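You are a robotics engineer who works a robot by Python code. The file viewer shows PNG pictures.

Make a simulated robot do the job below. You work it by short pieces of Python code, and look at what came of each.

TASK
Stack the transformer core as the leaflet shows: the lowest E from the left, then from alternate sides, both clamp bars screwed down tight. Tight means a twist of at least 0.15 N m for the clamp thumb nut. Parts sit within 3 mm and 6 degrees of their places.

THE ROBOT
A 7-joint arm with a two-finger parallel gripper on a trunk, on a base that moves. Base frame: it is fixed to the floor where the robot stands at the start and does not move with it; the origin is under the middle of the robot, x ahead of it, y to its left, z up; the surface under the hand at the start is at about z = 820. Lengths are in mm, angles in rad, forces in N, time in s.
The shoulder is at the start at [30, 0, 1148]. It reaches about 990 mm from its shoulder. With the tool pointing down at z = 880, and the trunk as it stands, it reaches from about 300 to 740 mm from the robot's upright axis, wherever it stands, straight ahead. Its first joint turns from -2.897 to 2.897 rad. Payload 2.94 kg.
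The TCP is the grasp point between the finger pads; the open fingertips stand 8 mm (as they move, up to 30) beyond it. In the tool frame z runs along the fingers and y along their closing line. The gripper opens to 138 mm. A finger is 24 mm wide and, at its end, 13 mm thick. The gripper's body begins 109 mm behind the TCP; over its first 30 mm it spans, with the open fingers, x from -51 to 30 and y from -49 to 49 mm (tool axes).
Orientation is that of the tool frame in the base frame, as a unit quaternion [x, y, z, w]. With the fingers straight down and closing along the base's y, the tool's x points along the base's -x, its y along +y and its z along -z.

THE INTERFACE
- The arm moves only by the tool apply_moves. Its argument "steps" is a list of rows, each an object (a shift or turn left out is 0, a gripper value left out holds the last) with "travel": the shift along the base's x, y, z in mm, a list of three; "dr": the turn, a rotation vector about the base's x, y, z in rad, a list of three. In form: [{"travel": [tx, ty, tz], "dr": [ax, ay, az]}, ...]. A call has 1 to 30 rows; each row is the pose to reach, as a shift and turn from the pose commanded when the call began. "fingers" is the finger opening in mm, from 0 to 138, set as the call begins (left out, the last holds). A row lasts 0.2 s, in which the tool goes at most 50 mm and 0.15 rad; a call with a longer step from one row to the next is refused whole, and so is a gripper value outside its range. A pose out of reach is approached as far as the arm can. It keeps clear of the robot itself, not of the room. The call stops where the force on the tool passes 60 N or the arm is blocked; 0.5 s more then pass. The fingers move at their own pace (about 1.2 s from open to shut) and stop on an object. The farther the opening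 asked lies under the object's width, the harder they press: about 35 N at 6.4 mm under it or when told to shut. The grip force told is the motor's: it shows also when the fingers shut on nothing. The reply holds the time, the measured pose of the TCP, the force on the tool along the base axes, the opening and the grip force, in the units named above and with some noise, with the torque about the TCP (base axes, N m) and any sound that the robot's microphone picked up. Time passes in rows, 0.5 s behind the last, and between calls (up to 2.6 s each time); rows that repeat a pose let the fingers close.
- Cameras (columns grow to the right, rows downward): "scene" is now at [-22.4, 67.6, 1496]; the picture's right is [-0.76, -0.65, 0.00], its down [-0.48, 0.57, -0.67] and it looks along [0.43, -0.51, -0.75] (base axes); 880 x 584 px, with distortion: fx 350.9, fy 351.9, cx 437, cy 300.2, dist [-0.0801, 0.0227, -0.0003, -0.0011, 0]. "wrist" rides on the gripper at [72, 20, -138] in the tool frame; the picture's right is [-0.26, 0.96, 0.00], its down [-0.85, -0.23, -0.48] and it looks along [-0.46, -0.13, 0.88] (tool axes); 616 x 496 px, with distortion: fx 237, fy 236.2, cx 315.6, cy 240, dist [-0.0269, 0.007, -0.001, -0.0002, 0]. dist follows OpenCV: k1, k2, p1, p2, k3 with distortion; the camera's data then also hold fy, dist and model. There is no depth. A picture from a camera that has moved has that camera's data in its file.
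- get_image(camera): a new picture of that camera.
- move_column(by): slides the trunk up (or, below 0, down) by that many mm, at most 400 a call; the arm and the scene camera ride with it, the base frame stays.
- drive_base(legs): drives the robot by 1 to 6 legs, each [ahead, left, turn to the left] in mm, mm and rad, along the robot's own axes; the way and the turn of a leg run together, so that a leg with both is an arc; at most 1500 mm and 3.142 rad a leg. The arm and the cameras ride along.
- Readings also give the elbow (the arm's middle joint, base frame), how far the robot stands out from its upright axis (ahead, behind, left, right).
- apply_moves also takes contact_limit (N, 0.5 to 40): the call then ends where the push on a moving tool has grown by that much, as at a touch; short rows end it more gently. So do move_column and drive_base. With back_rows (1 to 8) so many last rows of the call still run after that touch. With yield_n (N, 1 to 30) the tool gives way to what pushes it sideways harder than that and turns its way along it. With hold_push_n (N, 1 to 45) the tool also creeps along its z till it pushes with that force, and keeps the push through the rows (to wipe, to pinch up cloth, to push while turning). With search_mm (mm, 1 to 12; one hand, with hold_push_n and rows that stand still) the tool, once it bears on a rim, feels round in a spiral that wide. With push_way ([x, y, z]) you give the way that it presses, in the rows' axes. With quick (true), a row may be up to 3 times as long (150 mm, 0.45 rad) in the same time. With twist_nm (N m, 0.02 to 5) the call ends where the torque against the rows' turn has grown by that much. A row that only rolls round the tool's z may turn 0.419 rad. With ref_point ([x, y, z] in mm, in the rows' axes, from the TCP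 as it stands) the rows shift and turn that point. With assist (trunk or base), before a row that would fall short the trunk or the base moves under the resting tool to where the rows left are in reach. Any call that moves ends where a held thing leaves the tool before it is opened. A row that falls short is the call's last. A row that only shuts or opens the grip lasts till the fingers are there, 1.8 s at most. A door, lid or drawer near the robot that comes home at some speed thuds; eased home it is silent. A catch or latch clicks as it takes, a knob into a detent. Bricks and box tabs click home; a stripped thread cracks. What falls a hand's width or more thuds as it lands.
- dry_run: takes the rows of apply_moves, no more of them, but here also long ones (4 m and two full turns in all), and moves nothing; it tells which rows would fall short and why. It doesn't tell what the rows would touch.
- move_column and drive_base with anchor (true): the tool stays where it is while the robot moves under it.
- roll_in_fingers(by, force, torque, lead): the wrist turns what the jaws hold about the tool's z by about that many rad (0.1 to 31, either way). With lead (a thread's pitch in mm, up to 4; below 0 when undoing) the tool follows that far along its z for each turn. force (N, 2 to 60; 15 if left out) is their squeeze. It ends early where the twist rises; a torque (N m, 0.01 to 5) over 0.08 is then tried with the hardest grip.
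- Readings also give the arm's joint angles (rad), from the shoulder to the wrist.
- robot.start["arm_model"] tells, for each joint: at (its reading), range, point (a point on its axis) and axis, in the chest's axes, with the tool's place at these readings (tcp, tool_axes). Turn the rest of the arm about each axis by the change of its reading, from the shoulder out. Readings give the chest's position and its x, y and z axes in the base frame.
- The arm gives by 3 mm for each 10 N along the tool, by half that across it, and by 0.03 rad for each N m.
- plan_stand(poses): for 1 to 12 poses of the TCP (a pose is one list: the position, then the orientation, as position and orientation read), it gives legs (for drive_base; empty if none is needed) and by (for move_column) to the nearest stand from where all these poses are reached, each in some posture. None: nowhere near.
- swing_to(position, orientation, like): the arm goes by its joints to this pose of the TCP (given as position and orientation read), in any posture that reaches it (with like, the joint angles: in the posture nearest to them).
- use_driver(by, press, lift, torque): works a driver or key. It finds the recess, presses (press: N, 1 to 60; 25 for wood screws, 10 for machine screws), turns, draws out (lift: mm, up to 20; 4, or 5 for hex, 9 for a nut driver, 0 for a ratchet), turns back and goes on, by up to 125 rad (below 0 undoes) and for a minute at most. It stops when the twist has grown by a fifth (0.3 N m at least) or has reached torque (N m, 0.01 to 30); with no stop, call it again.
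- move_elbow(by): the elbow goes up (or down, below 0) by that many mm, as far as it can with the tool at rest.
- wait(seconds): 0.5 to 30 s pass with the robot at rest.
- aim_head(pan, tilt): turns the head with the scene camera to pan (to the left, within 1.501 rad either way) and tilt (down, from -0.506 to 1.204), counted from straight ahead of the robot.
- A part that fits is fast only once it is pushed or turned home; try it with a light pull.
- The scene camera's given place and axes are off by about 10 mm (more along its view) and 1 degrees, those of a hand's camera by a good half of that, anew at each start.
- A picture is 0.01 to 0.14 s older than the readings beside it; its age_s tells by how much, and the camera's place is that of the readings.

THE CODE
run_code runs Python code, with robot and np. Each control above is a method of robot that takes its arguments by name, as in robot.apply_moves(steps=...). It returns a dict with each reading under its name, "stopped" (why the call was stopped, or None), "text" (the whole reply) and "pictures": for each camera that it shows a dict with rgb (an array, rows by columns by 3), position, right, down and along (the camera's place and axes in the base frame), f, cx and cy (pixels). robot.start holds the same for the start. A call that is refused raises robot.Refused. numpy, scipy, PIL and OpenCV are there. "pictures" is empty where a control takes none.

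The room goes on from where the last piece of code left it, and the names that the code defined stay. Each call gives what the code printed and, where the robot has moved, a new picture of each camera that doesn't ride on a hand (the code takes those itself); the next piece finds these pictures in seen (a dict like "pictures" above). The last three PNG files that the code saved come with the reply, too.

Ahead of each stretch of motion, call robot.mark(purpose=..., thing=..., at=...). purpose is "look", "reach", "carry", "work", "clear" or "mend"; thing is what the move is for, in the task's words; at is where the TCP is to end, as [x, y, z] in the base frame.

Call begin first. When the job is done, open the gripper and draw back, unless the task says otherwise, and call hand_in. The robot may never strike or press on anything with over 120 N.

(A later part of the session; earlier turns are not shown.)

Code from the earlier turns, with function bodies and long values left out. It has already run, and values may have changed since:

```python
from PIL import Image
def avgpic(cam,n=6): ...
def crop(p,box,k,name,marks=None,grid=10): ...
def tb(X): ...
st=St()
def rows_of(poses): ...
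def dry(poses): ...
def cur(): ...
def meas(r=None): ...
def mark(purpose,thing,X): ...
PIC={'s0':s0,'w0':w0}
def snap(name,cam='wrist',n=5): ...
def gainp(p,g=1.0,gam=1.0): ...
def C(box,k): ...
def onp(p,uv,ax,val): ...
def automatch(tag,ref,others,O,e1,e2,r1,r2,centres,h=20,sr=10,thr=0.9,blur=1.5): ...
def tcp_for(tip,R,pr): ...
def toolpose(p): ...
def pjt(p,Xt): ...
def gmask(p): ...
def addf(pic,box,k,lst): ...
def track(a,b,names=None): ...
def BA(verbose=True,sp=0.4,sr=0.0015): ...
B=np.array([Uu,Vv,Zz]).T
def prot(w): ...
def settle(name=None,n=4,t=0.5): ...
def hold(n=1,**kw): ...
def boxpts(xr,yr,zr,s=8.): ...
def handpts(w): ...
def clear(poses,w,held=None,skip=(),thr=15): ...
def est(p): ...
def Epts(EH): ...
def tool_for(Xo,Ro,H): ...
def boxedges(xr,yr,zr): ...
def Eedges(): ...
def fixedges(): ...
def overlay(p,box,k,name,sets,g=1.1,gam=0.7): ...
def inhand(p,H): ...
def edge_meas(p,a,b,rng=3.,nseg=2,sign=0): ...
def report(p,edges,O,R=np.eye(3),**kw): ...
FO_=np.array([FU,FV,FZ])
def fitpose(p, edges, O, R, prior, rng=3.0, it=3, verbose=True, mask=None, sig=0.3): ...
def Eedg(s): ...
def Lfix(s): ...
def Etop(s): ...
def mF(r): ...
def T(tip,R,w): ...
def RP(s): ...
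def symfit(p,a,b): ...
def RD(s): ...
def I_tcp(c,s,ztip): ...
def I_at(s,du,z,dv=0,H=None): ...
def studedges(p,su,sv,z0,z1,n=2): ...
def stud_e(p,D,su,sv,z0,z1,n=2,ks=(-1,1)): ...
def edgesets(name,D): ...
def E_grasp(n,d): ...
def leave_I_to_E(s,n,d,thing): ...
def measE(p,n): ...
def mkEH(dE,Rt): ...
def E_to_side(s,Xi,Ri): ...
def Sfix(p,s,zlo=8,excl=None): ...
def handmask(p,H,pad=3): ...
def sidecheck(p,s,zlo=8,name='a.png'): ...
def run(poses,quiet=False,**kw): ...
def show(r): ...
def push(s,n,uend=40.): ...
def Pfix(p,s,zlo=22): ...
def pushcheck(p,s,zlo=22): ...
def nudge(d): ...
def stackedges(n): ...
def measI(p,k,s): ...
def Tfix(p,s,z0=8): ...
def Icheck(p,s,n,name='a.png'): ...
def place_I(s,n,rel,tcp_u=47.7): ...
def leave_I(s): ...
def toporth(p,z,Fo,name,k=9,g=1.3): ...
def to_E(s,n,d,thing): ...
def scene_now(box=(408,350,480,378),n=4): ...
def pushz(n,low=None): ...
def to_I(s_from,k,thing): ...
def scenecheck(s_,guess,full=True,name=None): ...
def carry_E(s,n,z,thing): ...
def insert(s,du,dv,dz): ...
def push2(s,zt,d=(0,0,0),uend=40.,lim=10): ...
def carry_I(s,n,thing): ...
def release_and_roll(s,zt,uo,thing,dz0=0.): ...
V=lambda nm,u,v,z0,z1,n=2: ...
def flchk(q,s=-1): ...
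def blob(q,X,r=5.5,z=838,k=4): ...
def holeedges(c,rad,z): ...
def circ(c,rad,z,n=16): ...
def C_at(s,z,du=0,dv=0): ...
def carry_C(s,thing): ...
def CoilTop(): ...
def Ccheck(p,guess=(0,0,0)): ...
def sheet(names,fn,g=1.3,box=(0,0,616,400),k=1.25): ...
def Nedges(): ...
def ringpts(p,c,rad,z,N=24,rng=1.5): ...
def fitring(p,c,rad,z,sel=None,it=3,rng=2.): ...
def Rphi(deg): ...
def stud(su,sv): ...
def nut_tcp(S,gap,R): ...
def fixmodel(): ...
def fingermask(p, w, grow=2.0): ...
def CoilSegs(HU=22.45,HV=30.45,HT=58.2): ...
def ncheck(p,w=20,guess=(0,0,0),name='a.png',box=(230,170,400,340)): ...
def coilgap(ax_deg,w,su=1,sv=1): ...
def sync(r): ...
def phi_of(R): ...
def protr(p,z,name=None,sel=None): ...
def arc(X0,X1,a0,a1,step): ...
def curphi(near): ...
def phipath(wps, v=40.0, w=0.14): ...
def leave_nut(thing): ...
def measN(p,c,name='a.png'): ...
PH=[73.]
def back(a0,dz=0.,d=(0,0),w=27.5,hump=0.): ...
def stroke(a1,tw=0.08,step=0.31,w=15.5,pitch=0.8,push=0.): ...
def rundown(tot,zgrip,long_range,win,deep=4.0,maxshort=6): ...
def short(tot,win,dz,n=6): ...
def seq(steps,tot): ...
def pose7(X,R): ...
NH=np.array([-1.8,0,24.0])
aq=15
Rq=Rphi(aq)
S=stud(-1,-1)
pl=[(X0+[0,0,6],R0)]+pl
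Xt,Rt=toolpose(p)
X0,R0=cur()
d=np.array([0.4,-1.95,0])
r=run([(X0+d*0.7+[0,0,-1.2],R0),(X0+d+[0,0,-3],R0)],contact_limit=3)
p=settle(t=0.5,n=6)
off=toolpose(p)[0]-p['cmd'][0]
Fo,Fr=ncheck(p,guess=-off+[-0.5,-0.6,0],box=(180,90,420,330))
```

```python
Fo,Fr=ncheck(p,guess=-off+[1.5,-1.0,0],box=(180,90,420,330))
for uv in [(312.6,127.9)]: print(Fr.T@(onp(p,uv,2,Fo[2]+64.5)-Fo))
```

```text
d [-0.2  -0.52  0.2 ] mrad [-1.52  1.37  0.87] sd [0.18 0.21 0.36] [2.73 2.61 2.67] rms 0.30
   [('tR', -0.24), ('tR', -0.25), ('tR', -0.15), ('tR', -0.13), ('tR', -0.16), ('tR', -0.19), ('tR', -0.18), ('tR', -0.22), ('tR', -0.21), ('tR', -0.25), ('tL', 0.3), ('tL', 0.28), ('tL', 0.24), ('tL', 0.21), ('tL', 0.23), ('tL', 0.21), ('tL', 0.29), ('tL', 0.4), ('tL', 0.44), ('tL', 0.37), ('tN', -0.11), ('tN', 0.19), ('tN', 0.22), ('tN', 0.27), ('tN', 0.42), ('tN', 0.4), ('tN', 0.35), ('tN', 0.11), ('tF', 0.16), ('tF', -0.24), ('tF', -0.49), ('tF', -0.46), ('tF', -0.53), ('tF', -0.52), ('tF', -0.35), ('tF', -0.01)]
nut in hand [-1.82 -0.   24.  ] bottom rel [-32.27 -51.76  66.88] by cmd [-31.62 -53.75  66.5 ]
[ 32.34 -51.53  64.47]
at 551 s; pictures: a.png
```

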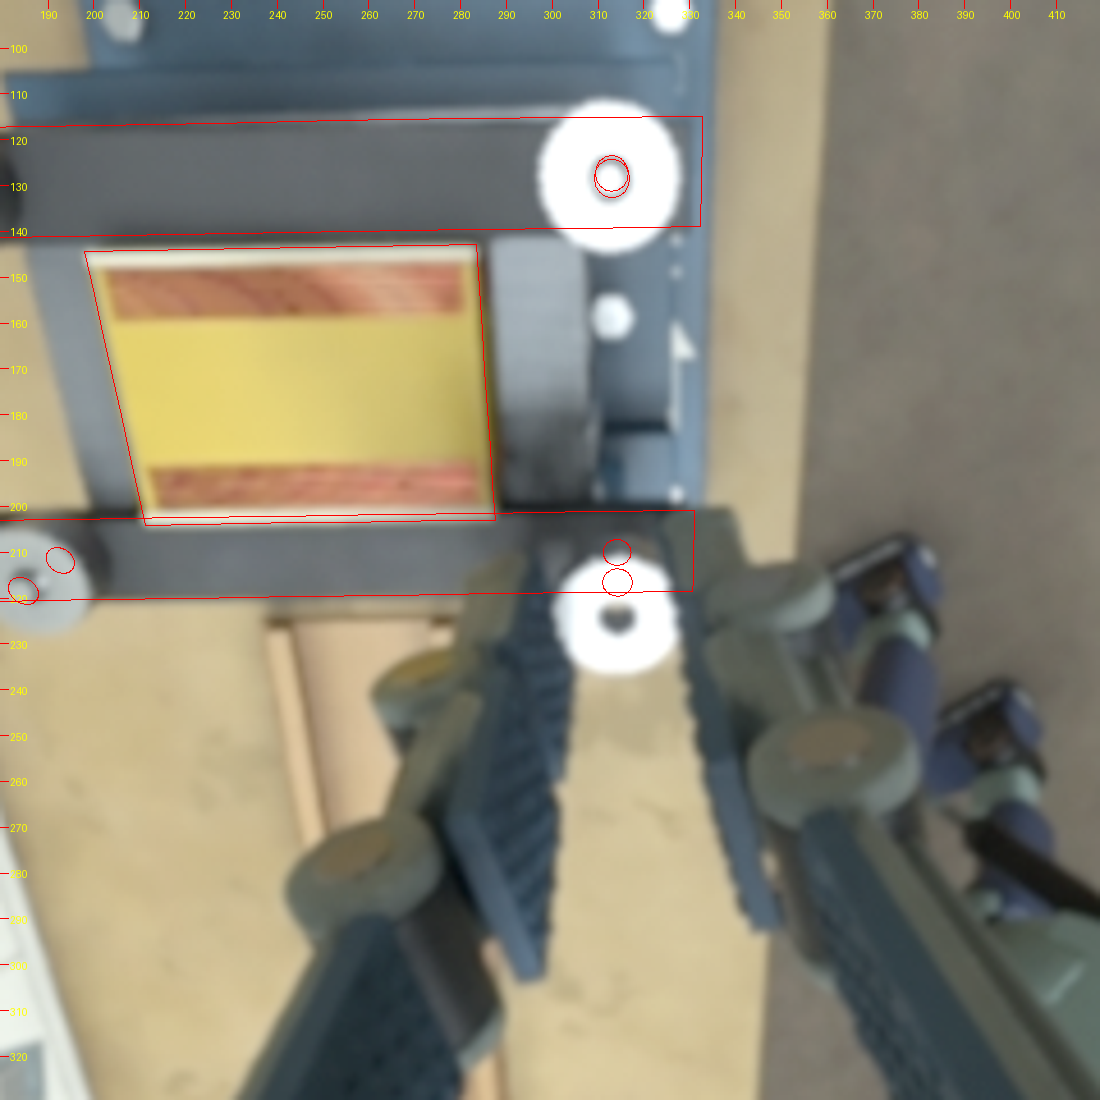

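```python
X0,R0=cur();d=np.array([0.1,0.1,0])
r=run([(X0+d+[0,0,-z],R0) for z in (1,2.5,4,6,8.5,10.5,11.8,12.6,13.3,14,14.7,15.4,16)],contact_limit=3);print(r['stopped'])
p=settle(t=0.5,n=6);PIC['n4f']=p
off=toolpose(p)[0]-p['cmd'][0]
Xt,Rt=toolpose(p);g=(Xt+Rt@(NH+[0,0,12]))-[-32.3,-51.7,54]-FO_
Fo,Fr=ncheck(p,guess=-off+[g[0],g[1],0],box=(170,90,410,330))
X0,R0=cur();C0=X0+R0@[NH[0],0,0]
for a1 in (-315,-325):
    n=int(np.ceil(np.radians(aq-a1)/0.31));dry([(C0-Rphi(a)@[NH[0],0,0],Rphi(a)) for a in np.linspace(aq,a1,n+1)[1:]])
```

```text
t 553.9 X [ 30.02 357.58 994.5 ] dX [-0.42  0.06  0.5 ] dR [-0.001, -0.004, -0.004] F [-0.1 -0.2  0.4] T [-0.02 -0.03  0.  ] open 19.7 grip 34.7 STOP stopped in row 13: the force on the tool changed by as much as was asked; the commanded pose now lies on the row's line, as far along as the tool got
stopped in row 13: the force on the tool changed by as much as was asked; the commanded pose now lies on the row's line, as far along as the tool got
None tool [ 29.74 359.14 995.81] tool-cmd [-0.69  1.63  1.81] rot mrad [-0.31 -2.6  -2.65] read-cmd [-0.42  0.06  0.5 ] F [ 0.5 -0.5  0.6] T [ 0.01 -0.01  0.01] open 19.7 grip 35.2
  d [-0.39 -0.24  1.31] mrad [-1.77  2.02  0.7 ] sd [0.22 0.23 0.37] [2.95 3.25 2.51] rms 0.32
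   [('tR', -0.2), ('tR', -0.19), ('tR', -0.17), ('tR', -0.22), ('tR', -0.29), ('tR', -0.32), ('tR', -0.22), ('tR', -0.21), ('tR', -0.22), ('tR', -0.14), ('tL', 0.22), ('tL', 0.22), ('tL', 0.2), ('tL', 0.34), ('tL', 0.43), ('tL', 0.45), ('tL', 0.44), ('tL', 0.39), ('tL', 0.44), ('tL', 0.4), ('tN', -0.16), ('tN', 0.37), ('tN', 0.3), ('tN', 0.42), ('tN', 0.43), ('tN', 0.35), ('tN', 0.19), ('tN', 0.02), ('tF', 0.19), ('tF', -0.23), ('tF', -0.39), ('tF', -0.46), ('tF', -0.47), ('tF', -0.51), ('tF', -0.35), ('tF', -0.01)]
nut in hand [-1.38  0.08 24.  ] bottom rel [-31.63 -51.5   53.54] by cmd [-31.07 -53.62  53.2 ]
would fall short: row 11, 12, 13, 14, 15, 16, 17, 18 (row 11: joint 7 at its end (1 is at the shoulder); short by 1.0 mm and 2.217 rad; another posture of the arm reaches the last pose; with assist the robot looks for a place from which the rows are in reach)
would fall short: row 11, 12, 13, 14, 15, 16, 17, 18, 19 (row 11: joint 7 at its end (1 is at the shoulder); short by 0.0 mm and 2.286 rad; another posture of the arm reaches the last pose; with assist the robot looks for a place from which the rows are in reach)
at 554 s; pictures: scene, a.png
```

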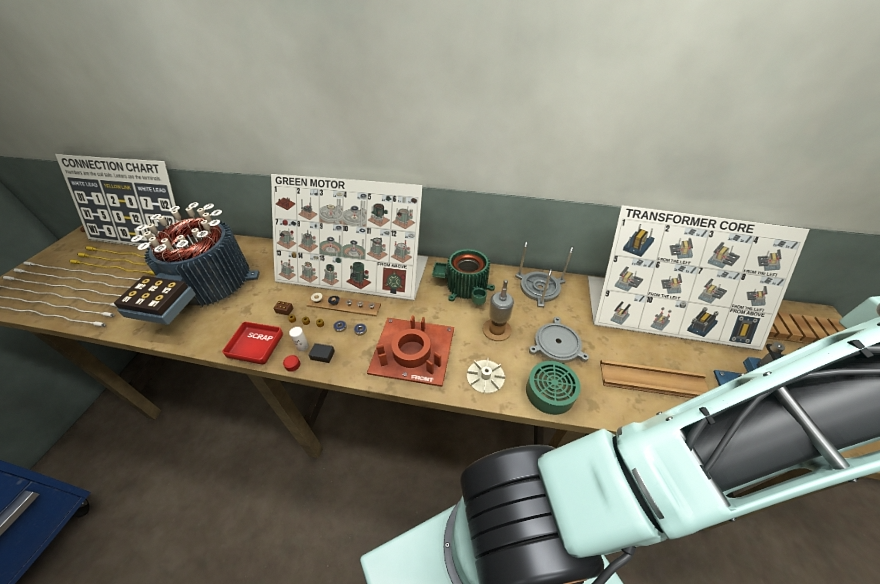

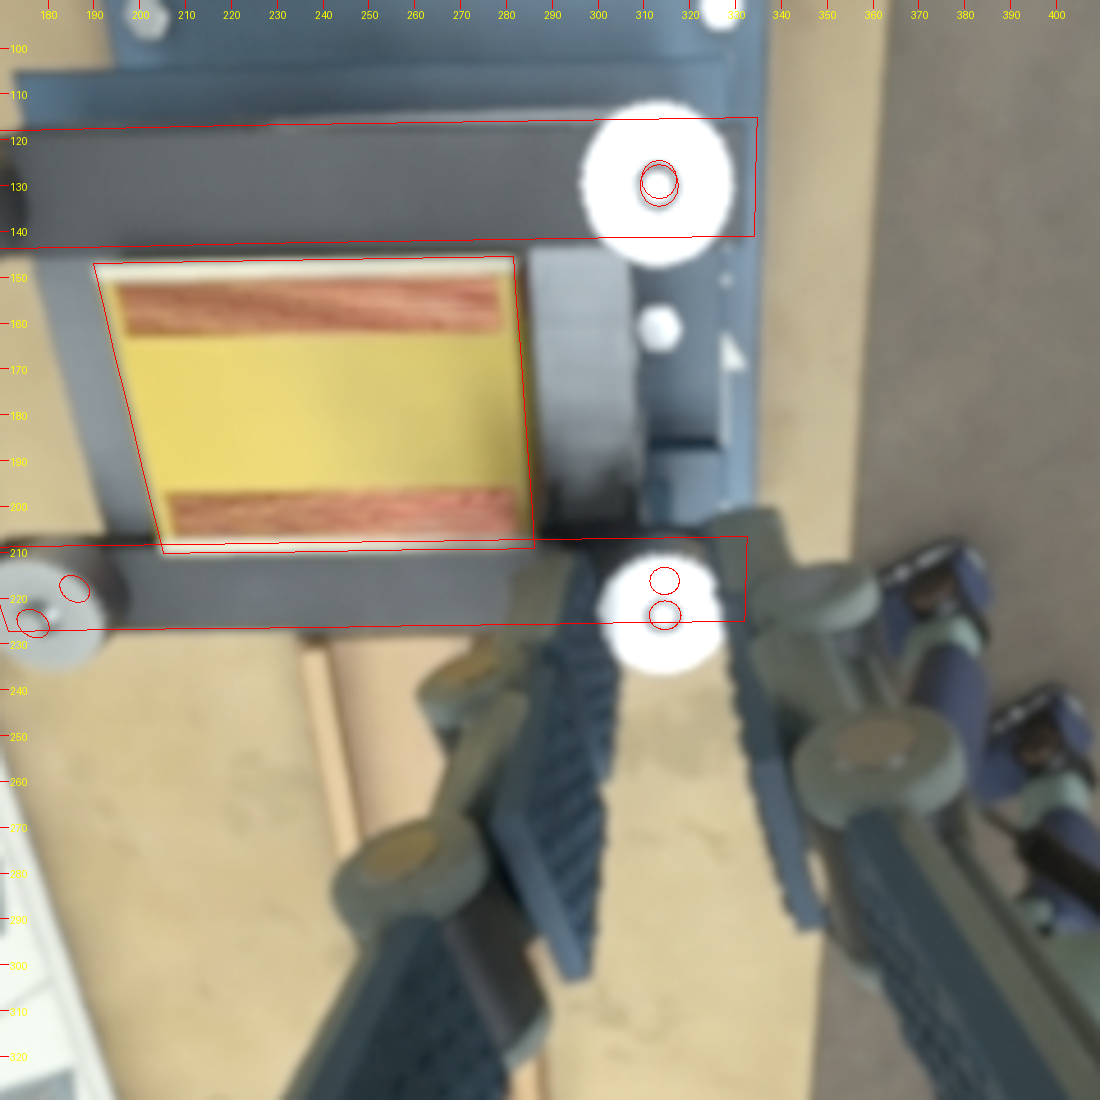

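```python
for lo,hi in[(15,-315),(15,-325),(15,-335),(15,25),(15,33)]:
    n=int(np.ceil(abs(np.radians(lo-hi))/0.31))
    print(hi,robot.dry_run(steps=[{'dr':[0,0,float(np.radians(a-15))]} for a in np.linspace(lo,hi,n+1)[1:]])['text'][:150])
print(st.last['joint angles'])
for a in (-72,-77,-160,-163,-166): print(a,round(coilgap(a+90,28,-1,-1),1))
```

```text
-315 every row is in reach
-325 every row is in reach
-335 every row is in reach
25 every row is in reach
33 every row is in reach
[1.883, 0.874, 0.405, 1.1, -0.332, 1.223, -2.677]
-72 1.5
-77 3.5
-160 4.2
-163 3.3
-166 2.4
at 554 s; pictures: scene
```

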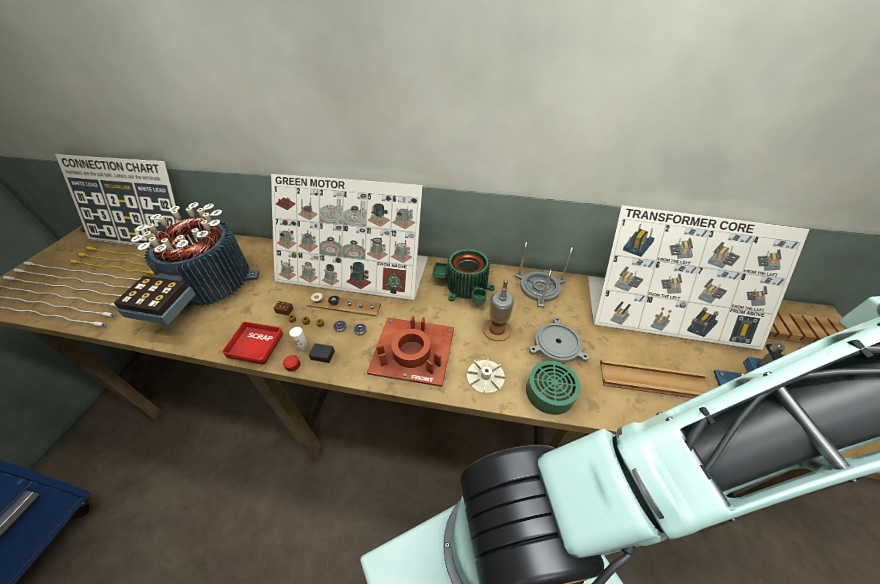

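```python
X0,R0=cur();ex=-1.4;C0=X0+R0@[ex,0,0];Z0=X0[2];zg=Z0-0.4
mark('work','clamp thumb nut 4',C0-[0,0,5])
angs=np.linspace(aq,-320,20)
pl=[(C0-Rphi(a)@[ex,0,0]-[0,0,0.7+0.8*(aq-a)/360],Rphi(a)) for a in angs]
r=robot.apply_moves(steps=rows_of(pl),twist_nm=0.1);st.last=r;print(r['stopped'],meas(r)[0],phi_of(meas(r)[1]),tb(r['wrist_force']),tb(r['torque']),r['joint angles'])
if not r['stopped']:
    st.X=B@pl[-1][0];st.R=B@pl[-1][1];PH[0]=-320.;tot=np.radians(aq+320)
    r=back(25,dz=zg-cur()[0][2],d=(C0-cur()[0])[:2],hump=1.0);print(r['stopped'])
    if not r['stopped']:
        r,da=stroke(-320);tot+=da;print(tot,r['joint angles'])
```

```text
None [ 29.91 358.38 993.8 ] 39.804624319825 [ 0.58 -0.44  0.4 ] [-0.01  0.01  0.07] [1.302, 0.962, -0.77, 1.105, 0.637, 1.297, 2.663]
None
t 567.9 to -320 X [ 28.81 358.67 995.3 ] cmd z 992.8 F [ 0.88  0.16 -0.1 ] T [0.02 0.03 0.02] open 19.6 grip 18.2  []
11.868816748115552 [1.3, 0.962, -0.766, 1.107, 0.63, 1.295, 2.665]
at 568 s; pictures: scene
```

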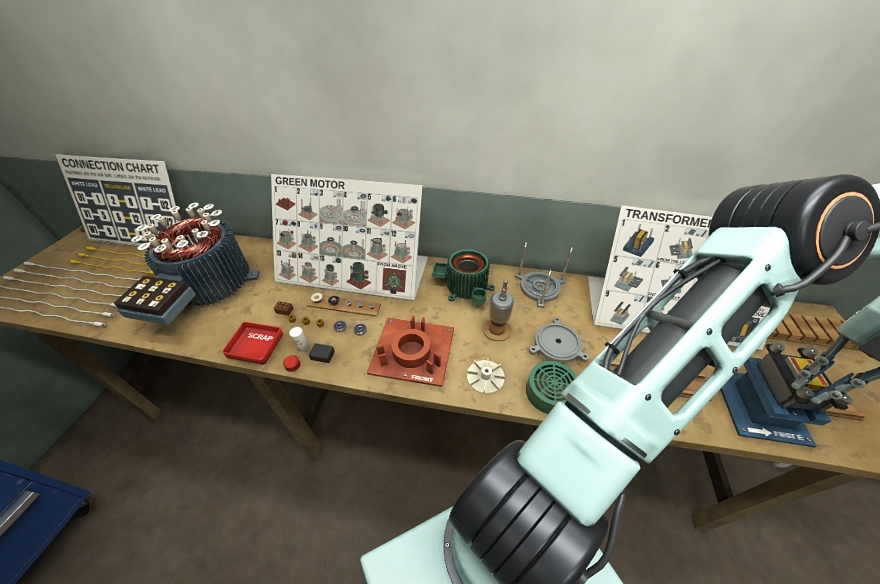

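```python
p=snap('n4g',n=6);p['cmd']=cur();Xt,Rt=toolpose(p);print(Xt,st.last['elbow'],tb(st.last['elbow']))
off=Xt-p['cmd'][0];g=Xt-[-32.0,-51.6,0]-FO_
NH=np.array([0,0,25.5])
Fo,Fr=ncheck(p,guess=-off+[g[0],g[1],0],box=(170,90,410,330));print('tips rel',(Xt-Fo)[2]-29)
```

```text
[ 29.1  358.91 993.25] [389.6, 81.7, 1333.0] [-299.94  261.72 1333.  ]
  d [-0.25  0.11  0.3 ] mrad [-0.31  0.21 -0.72] sd [0.14 0.14 0.32] [2.01 2.   2.19] rms 0.32
   [('tR', -0.01), ('tR', -0.0), ('tR', -0.0), ('tR', 0.01), ('tR', 0.01), ('tR', -0.02), ('tR', -0.05), ('tR', -0.09), ('tR', -0.13), ('tR', -0.25), ('tL', 0.12), ('tL', 0.1), ('tL', 0.08), ('tL', 0.06), ('tL', 0.06), ('tL', 0.04), ('tL', 0.07), ('tL', 0.03), ('tL', 0.05), ('tL', 0.02), ('tN', -0.64), ('tN', 0.01), ('tN', 0.22), ('tN', 0.14), ('tN', 0.14), ('tN', -0.03), ('tN', 0.02), ('tN', 0.15), ('tF', -1.51)]
nut in hand [ 0.2   0.14 25.5 ] bottom rel [-31.51 -51.85  50.63] by cmd [-30.87 -53.52  50.53]
tips rel 59.149812308737864
at 568 s; pictures: a.png
```

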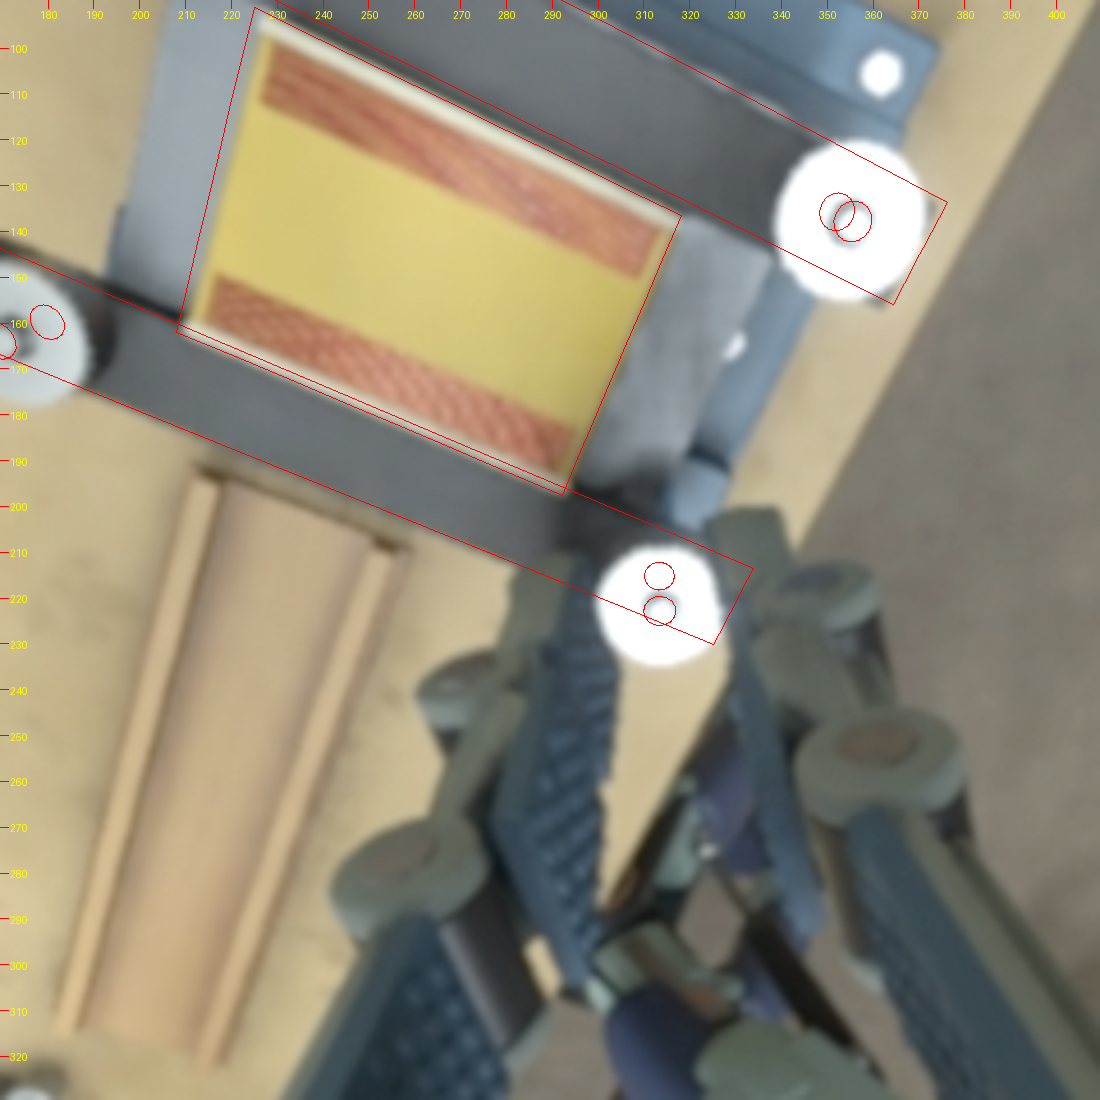

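```python
r,tot=seq([(25,-320,zg-0.1),(15,-162,zg-0.4)],tot)
print(tot,r['joint angles'])
if not r['stopped']: r,tot=short(tot,(-77,-162),-3.4,n=5)
print(tot,r['joint angles'])
```

```text
t 573.6 to -19 X [ 29.66 357.55 996.1 ] cmd z 996.1 F [-0.18 -0.26  0.1 ] T [ 0.02 -0.03  0.04] open 18.5 grip 0.1 stopped in row 5: the held thing left the tool; the commanded pose is now the measured one []
12.630714669578023 [1.812, 0.841, 0.251, 1.119, -0.201, 1.194, -2.162]
12.630714669578023 [1.812, 0.841, 0.251, 1.119, -0.201, 1.194, -2.162]
at 574 s; pictures: scene
```

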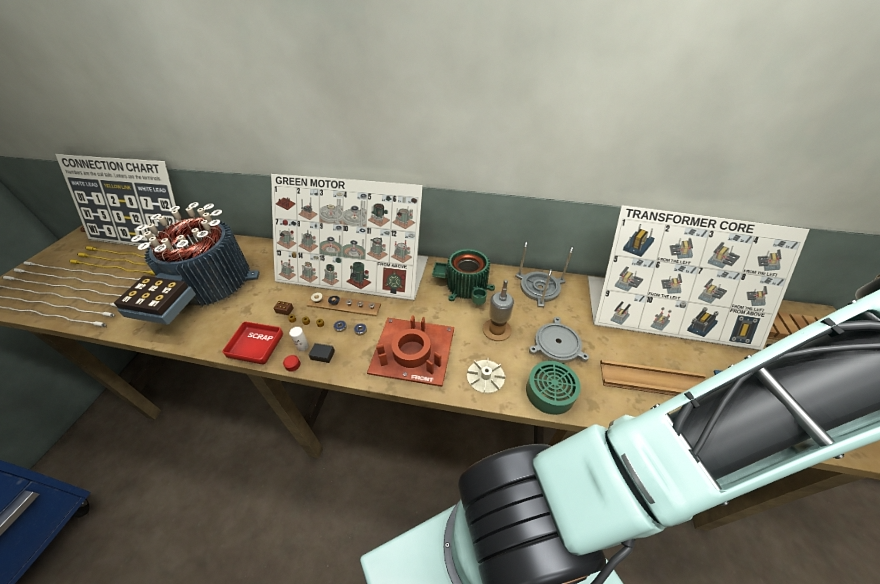

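```python
p=settle(t=0.5,n=6);PIC['n4h']=p;Xt,Rt=toolpose(p)
off=Xt-p['cmd'][0];g=Xt-[-32.0,-51.6,0]-FO_
NH=np.array([0,0,27.5])
Fo,Fr=ncheck(p,guess=-off+[g[0],g[1],0],box=(210,130,410,330));print('tool rel',Fr.T@(Xt-Fo),'tips rel',(Xt-Fo)[2]-29)
crop(gainp(p,0.9,0.9),(275,185,355,265),13,'b.png')
```

```text
None tool [ 29.32 357.26 997.17] tool-cmd [-0.33 -0.29  1.07] rot mrad [ 0.13 -0.28 -1.09] read-cmd [-0.08 -0.06  0.1 ] F [-0.16  0.38  1.  ] T [ 0.01 -0.    0.01] open 15.2 grip 0.3
  d [-0.76  0.61  1.12] mrad [-1.13  0.65  0.1 ] sd [0.15 0.32 0.46] [2.4  2.12 2.67] rms 0.26
   [('tR', 0.01), ('tR', -0.05), ('tR', -0.05), ('tR', -0.08), ('tR', -0.12), ('tR', -0.15), ('tR', -0.15), ('tR', -0.16), ('tR', -0.22), ('tR', -0.16), ('tL', 0.46), ('tL', 0.47), ('tL', 0.42), ('tL', 0.49), ('tL', 0.45), ('tN', 0.51), ('tN', 0.1), ('tN', 0.15), ('tN', 0.09), ('tN', 0.15), ('tN', -0.04), ('tN', -0.0), ('tF', 0.24), ('tF', -0.02), ('tF', -0.23), ('tF', -0.38), ('tF', -0.38), ('tF', -0.29), ('tF', -0.08), ('tF', 0.02)]
nut in hand [-0.25 -0.13 27.5 ] bottom rel [-31.11 -51.83  51.67] by cmd [-30.38 -52.71  51.8 ]
tool rel [-31.3  -52.31  91.17] tips rel 62.248694901889166
at 574 s; pictures: scene, a.png, b.png
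```

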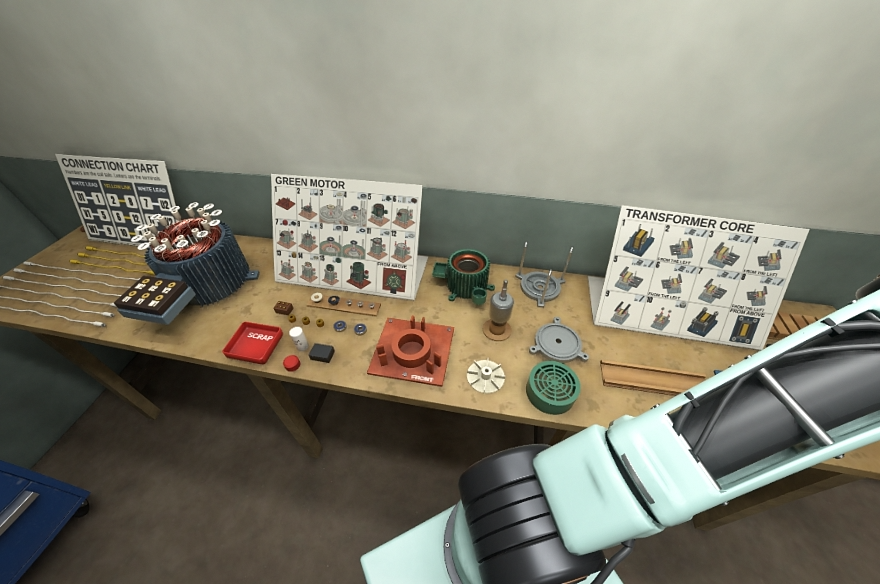

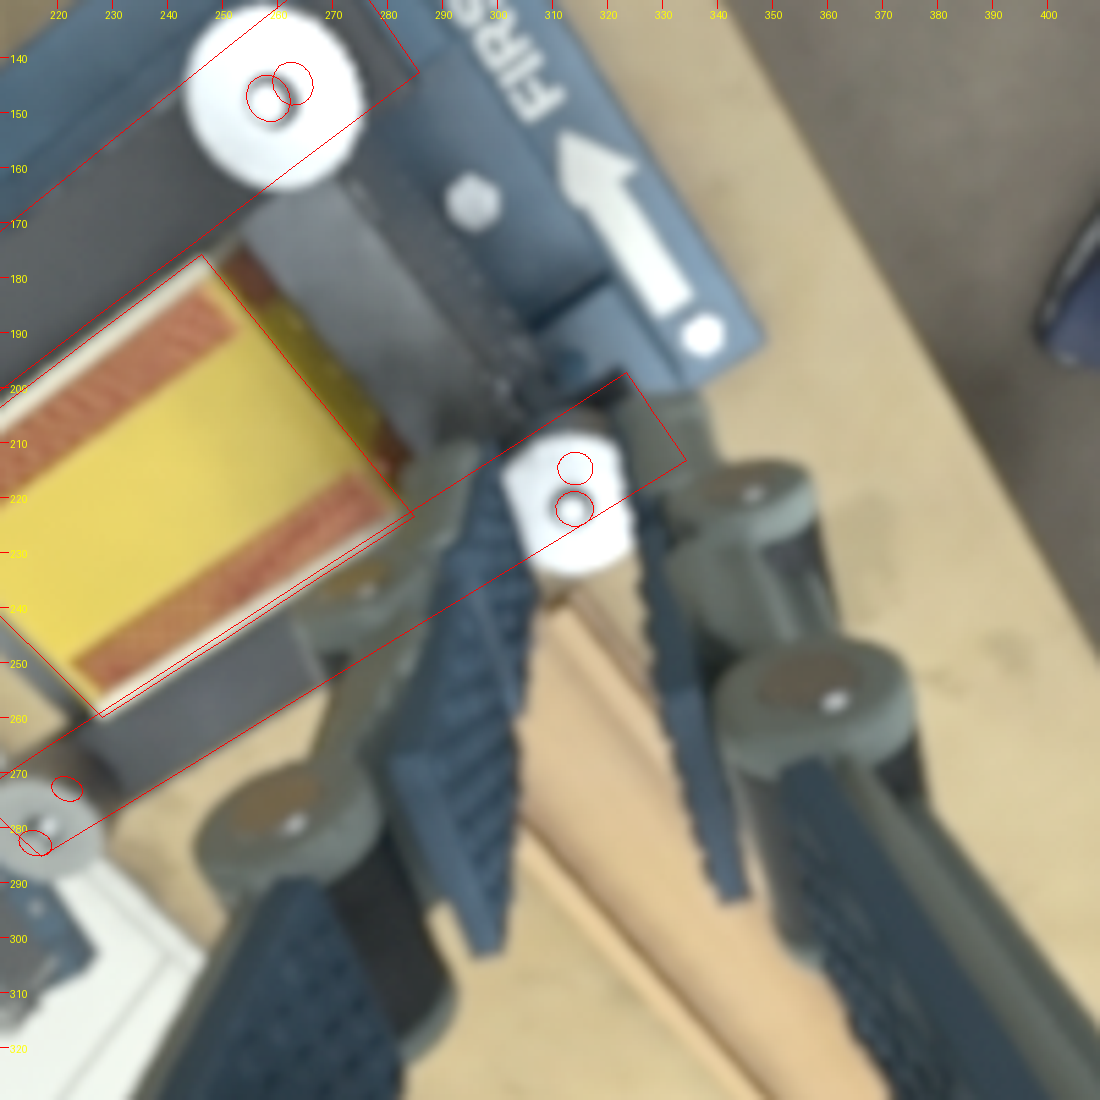

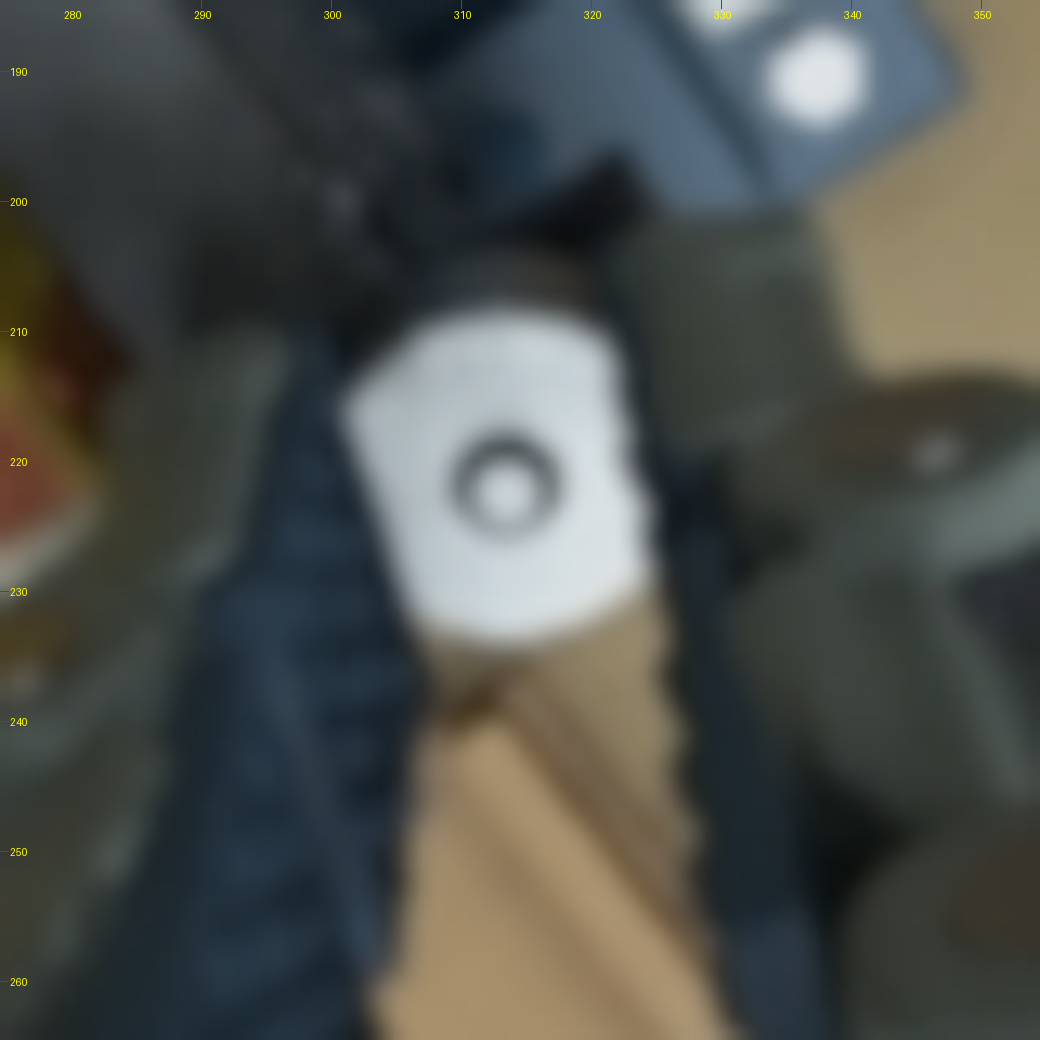

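```python
X0,R0=cur();a=PH[0];Xa=X0+[-0.3,0.35,0]
mark('mend','clamp thumb nut 4',Xa+[0,0,-7.5])
pl=[(X0+[0,0,0.8],R0)]+arc(X0+[0,0,0.8],Xa,a,-78,0.36)+[(Xa+[0,0,-z],Rphi(-78)) for z in (4.5,7.5)]
r=run(pl,fingers=27.5);PH[0]=-78.
mark('work','clamp thumb nut 4',Xa+[0,0,-9])
if not r['stopped']:
    r,da=stroke(-162);tot+=da
    if not r['stopped']: r,tot=short(tot,(-77,-162),0,n=9)
print(tot,r['joint angles'])
```

```text
t 576.0 X [ 28.38 357.09 988.8 ] dX [-0.98 -0.81  0.2 ] dR [0.007, 0.003, 0.002] F [-0.38 -0.16 -0.1 ] T [ 0.01  0.01 -0.01] open 27.3 grip 0.0 
t 577.8 to -162 X [ 28.91 358.37 990.6 ] cmd z 988.4 F [-0.43  2.06 -0.2 ] T [ 0.06  0.01 -0.01] open 18.8 grip 13.9  []
t 581.4 to -162 X [ 28.97 358.29 988.  ] cmd z 988.2 F [-0.9  0.2  0.3] T [-0.06 -0.01 -0.05] open 18.4 grip 13.2  []
t 585.0 to -162 X [ 27.62 356.77 988.  ] cmd z 988.0 F [-3.32  0.25 -0.2 ] T [-0.01  0.06  0.05] open 18.6 grip 15.4  []
t 588.6 to -162 X [ 28.05 358.35 988.2 ] cmd z 987.8 F [-2.65 -1.63  0.1 ] T [-0.    0.12  0.03] open 18.3 grip 13.7  []
t 592.2 to -162 X [ 28.25 358.25 988.4 ] cmd z 987.7 F [-3.05  2.21  0.1 ] T [-0.04  0.05  0.03] open 18.4 grip 13.0  []
t 595.8 to -162 X [ 27.95 358.15 988.5 ] cmd z 987.5 F [-3.38 -1.17 -0.8 ] T [0.   0.01 0.04] open 18.5 grip 13.4  []
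t 599.3 to -162 X [ 28.27 358.89 987.5 ] cmd z 987.3 F [-2.14  1.01 -1.1 ] T [-0.02  0.04  0.03] open 18.6 grip 13.1  []
t 602.7 to -92 X [ 28.97 358.79 988.1 ] cmd z 988.1 F [ 0.  -0.5  0.6] T [ 0.   -0.04 -0.04] open 19.0 grip 15.6 stopped in row 3: the torque grew by the amount asked; the commanded pose is now the measured one []
23.279972138637618 [1.676, 0.848, -0.005, 1.114, 0.009, 1.182, -1.0]
at 603 s; pictures: scene
```

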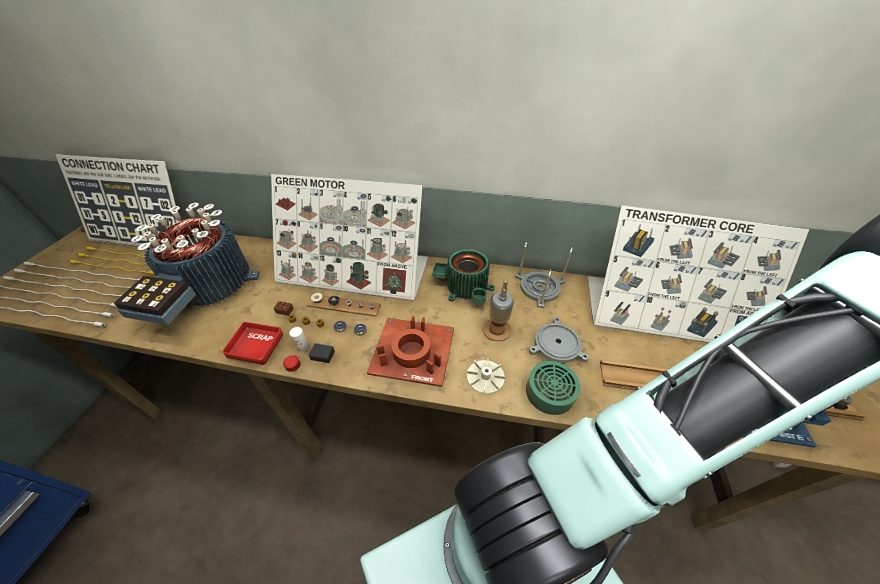

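```python
r,da=stroke(-160,tw=0.27,step=0.045,w=10);tot+=da;print(da,r['joint angles']);print(r['text'][-200:])
```

```text
t 609.2 to -127 X [ 28.61 358.77 988.  ] cmd z 988.0 F [-0.82  0.76 -0.4 ] T [-0.04  0.02 -0.06] open 19.0 grip 34.8 stopped in row 16: the torque grew by the amount asked; the commanded pose is now the measured one []
0.6208825448483584 [1.602, 0.85, -0.141, 1.117, 0.115, 1.182, -0.435]
xes: [[1.0, 0.0045, -0.0001], [-0.0045, 1.0, 0.0], [0.0001, 0.0, 1.0]]
head pan, tilt: [-0.45, 0.799]
stopped in row 16: the torque grew by the amount asked; the commanded pose is now the measured one
at 609 s; pictures: scene
```

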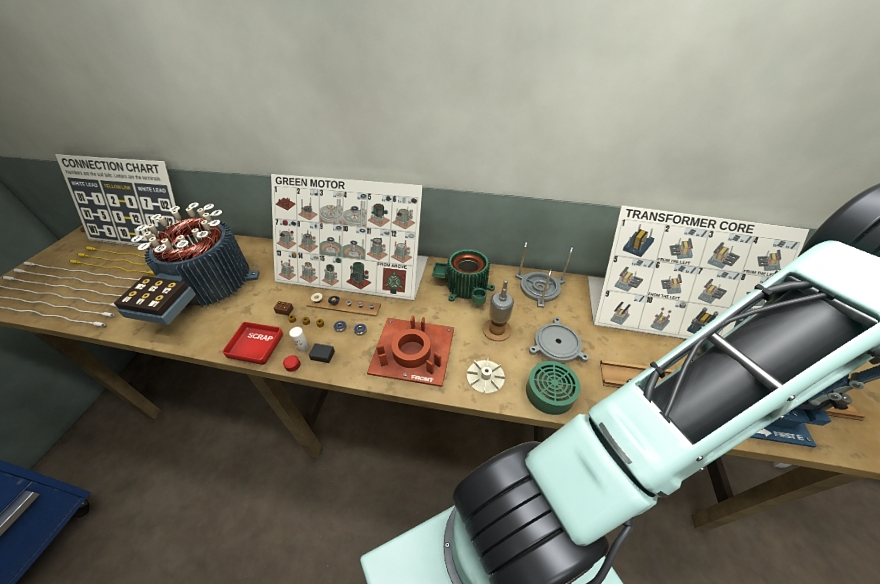

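```python
X0,R0=cur();a=PH[0];Xe=np.array([-150,330,1060.])
mark('clear','transformer core',Xe)
r=run([(X0,R0),(X0+[0,0,9],R0),(X0+[-2,-1,26],R0)],fingers=33,quiet=True)
pl=phipath([(X0+[-25,-8,62],a-4,25),(Xe,-160,0)],v=40)
clear(pl,138,thr=25)
r=run(pl,fingers=120);print(r['stopped'])
p=settle(t=0.6,n=8);PIC['fin']=p
Image.fromarray(gainp(p,1.1,0.8)['rgb']).resize((1232,992),Image.BICUBIC).save('a.png')
s=avgpic('scene',12);PIC['sfin']=s
overlay(s,(720,330,870,450),7.5,'b.png',[])
crop(gainp(s,1.1,0.8),(215,230,600,420),3.2,'c.png')
```

```text
clear: {} 7 rows
t 612.5 X [-150.41  328.87 1059.7 ] dX [-0.41 -1.13 -0.3 ] dR [0.005, -0.004, 0.004] F [-0.66 -0.62 -0.2 ] T [-0.02 -0.01 -0.04] open 120.1 grip 0.0 
None
None tool [-149.37  328.43 1059.91] tool-cmd [ 0.63 -1.57 -0.09] rot mrad [ 3.67 -3.8   4.21] read-cmd [-0.33 -1.07 -0.3 ] F [-0.1 -0.2  0.1] T [-0.01 -0.01  0.  ] open 120.1 grip 0.2
at 613 s; pictures: scene, a.png, b.png, c.png
```

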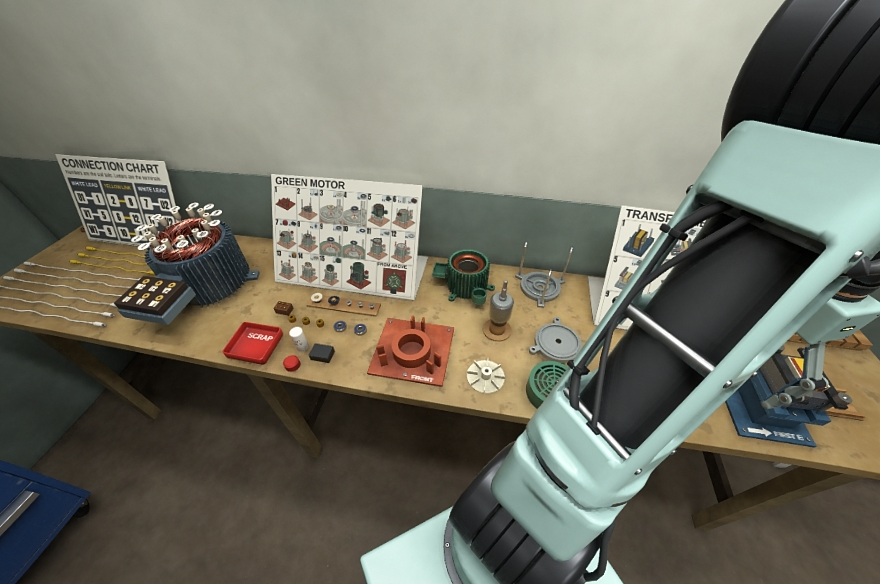

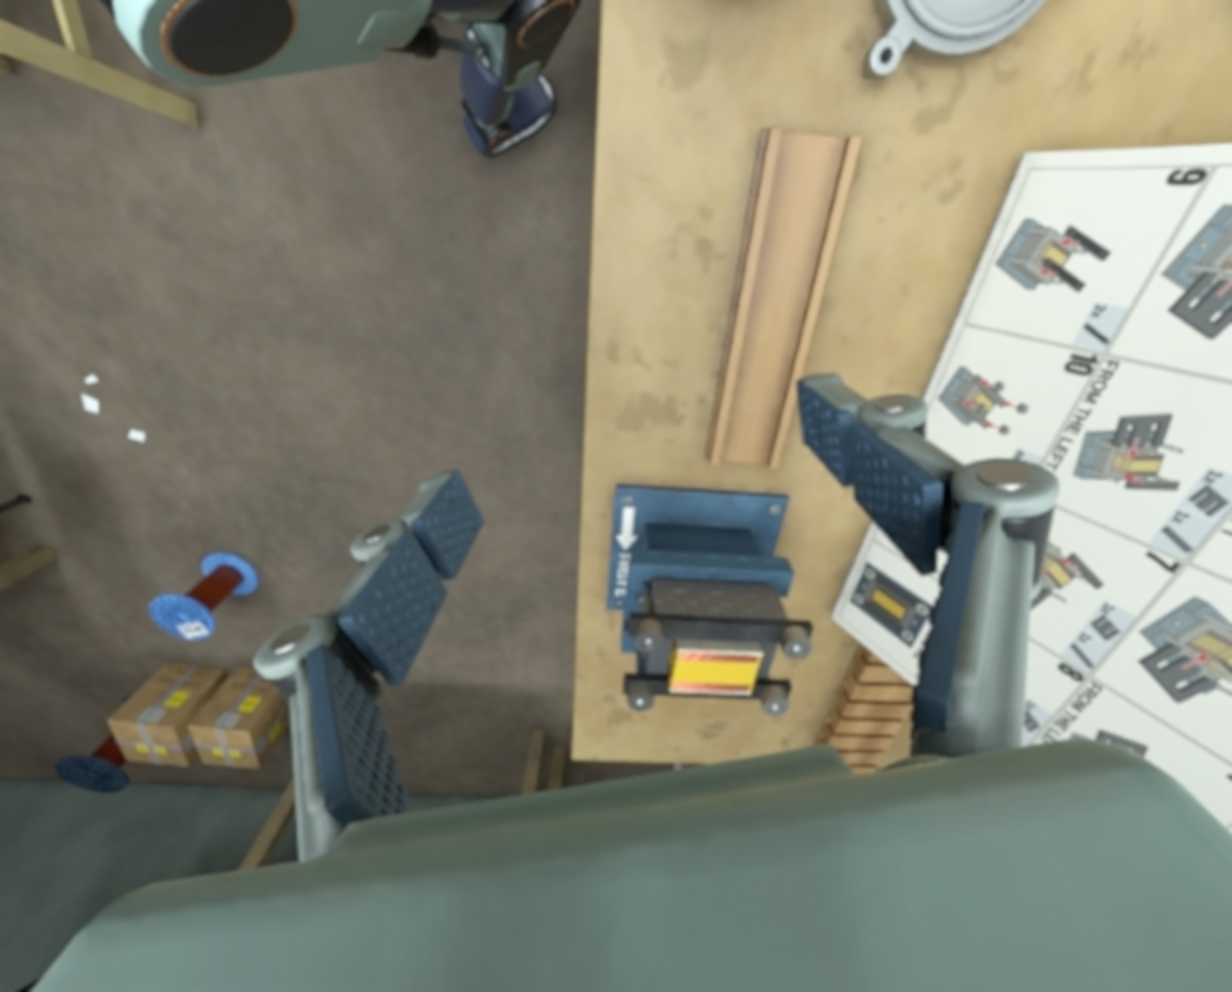

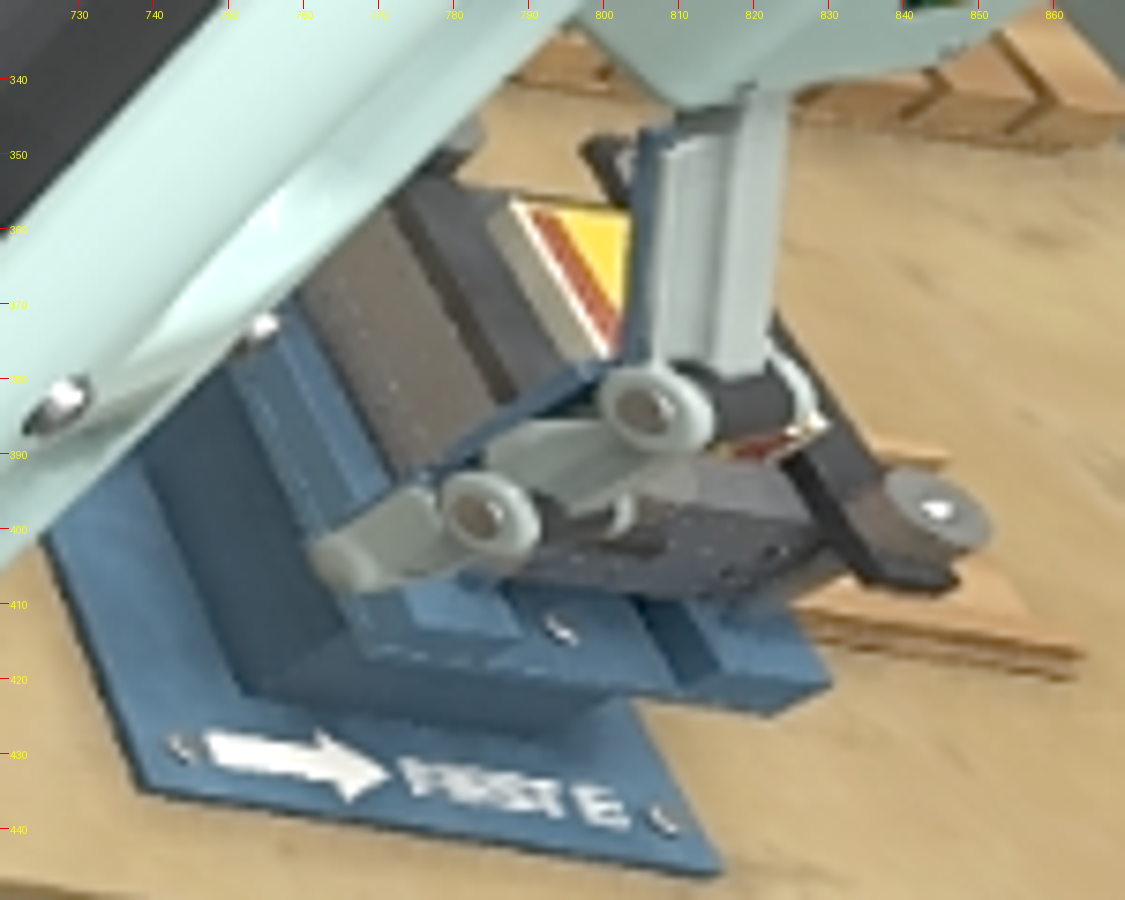

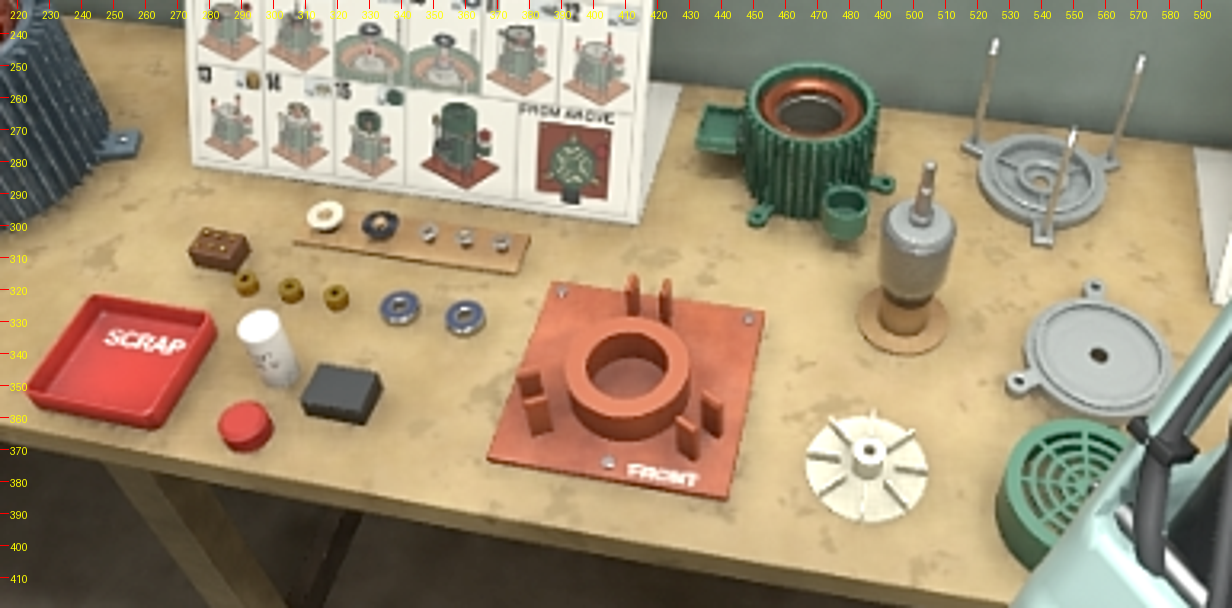

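```python
def ideal():
    E=[np.array(boxedges((-40,40),(-48,48),(0,42)))]
    for s_ in(-1,1): E.append(np.array(boxedges(tuple(sorted((24*s_,40*s_))),(-66,66),(42,50))))
    for su in(-1,1):
        for sv in(-1,1): E+=[circ((32*su,51.8*sv),10,62,24)]
    return np.concatenate(E)
Fo,Fr=fitpose(p,CoilSegs(),FO_,np.eye(3),[1.5,1.5,.7,.002,.002,.004],verbose=1,rng=2)
overlay(p,(295,270,420,370),9,'a.png',[(Fo+ideal()@Fr.T,(0,255,0))],g=1.4)
q=PIC['n2e'];NH=np.array([-0.2,0,23.1]);Xq_,_=toolpose(q)
Fo2,Fr2=fitpose(q,CoilSegs(),FO_+(Xq_-q['cmd'][0]),np.eye(3),[1.5,1.5,.7,.002,.002,.004],verbose=1,rng=2)
overlay(q,(200,30,360,230),5.5,'b.png',[(Fo2+ideal()@Fr2.T,(0,255,0))],g=1.6)
overlay(PIC['s2'],(750,335,860,425),10,'c.png',[(FO_+ideal(),(0,255,0))],g=1.3)
```

```text
d [-3.1  -2.47  4.  ] mrad [  0.04 -21.98  -0.7 ] sd [1.49 0.45 1.01] [1.96 7.9  3.66] rms 0.24
  d [-0.01 -0.59  0.98] mrad [0.04 6.49 3.4 ] sd [0.48 0.12 0.34] [1.97 7.01 2.97] rms 0.35
at 613 s; pictures: a.png, b.png, c.png
```

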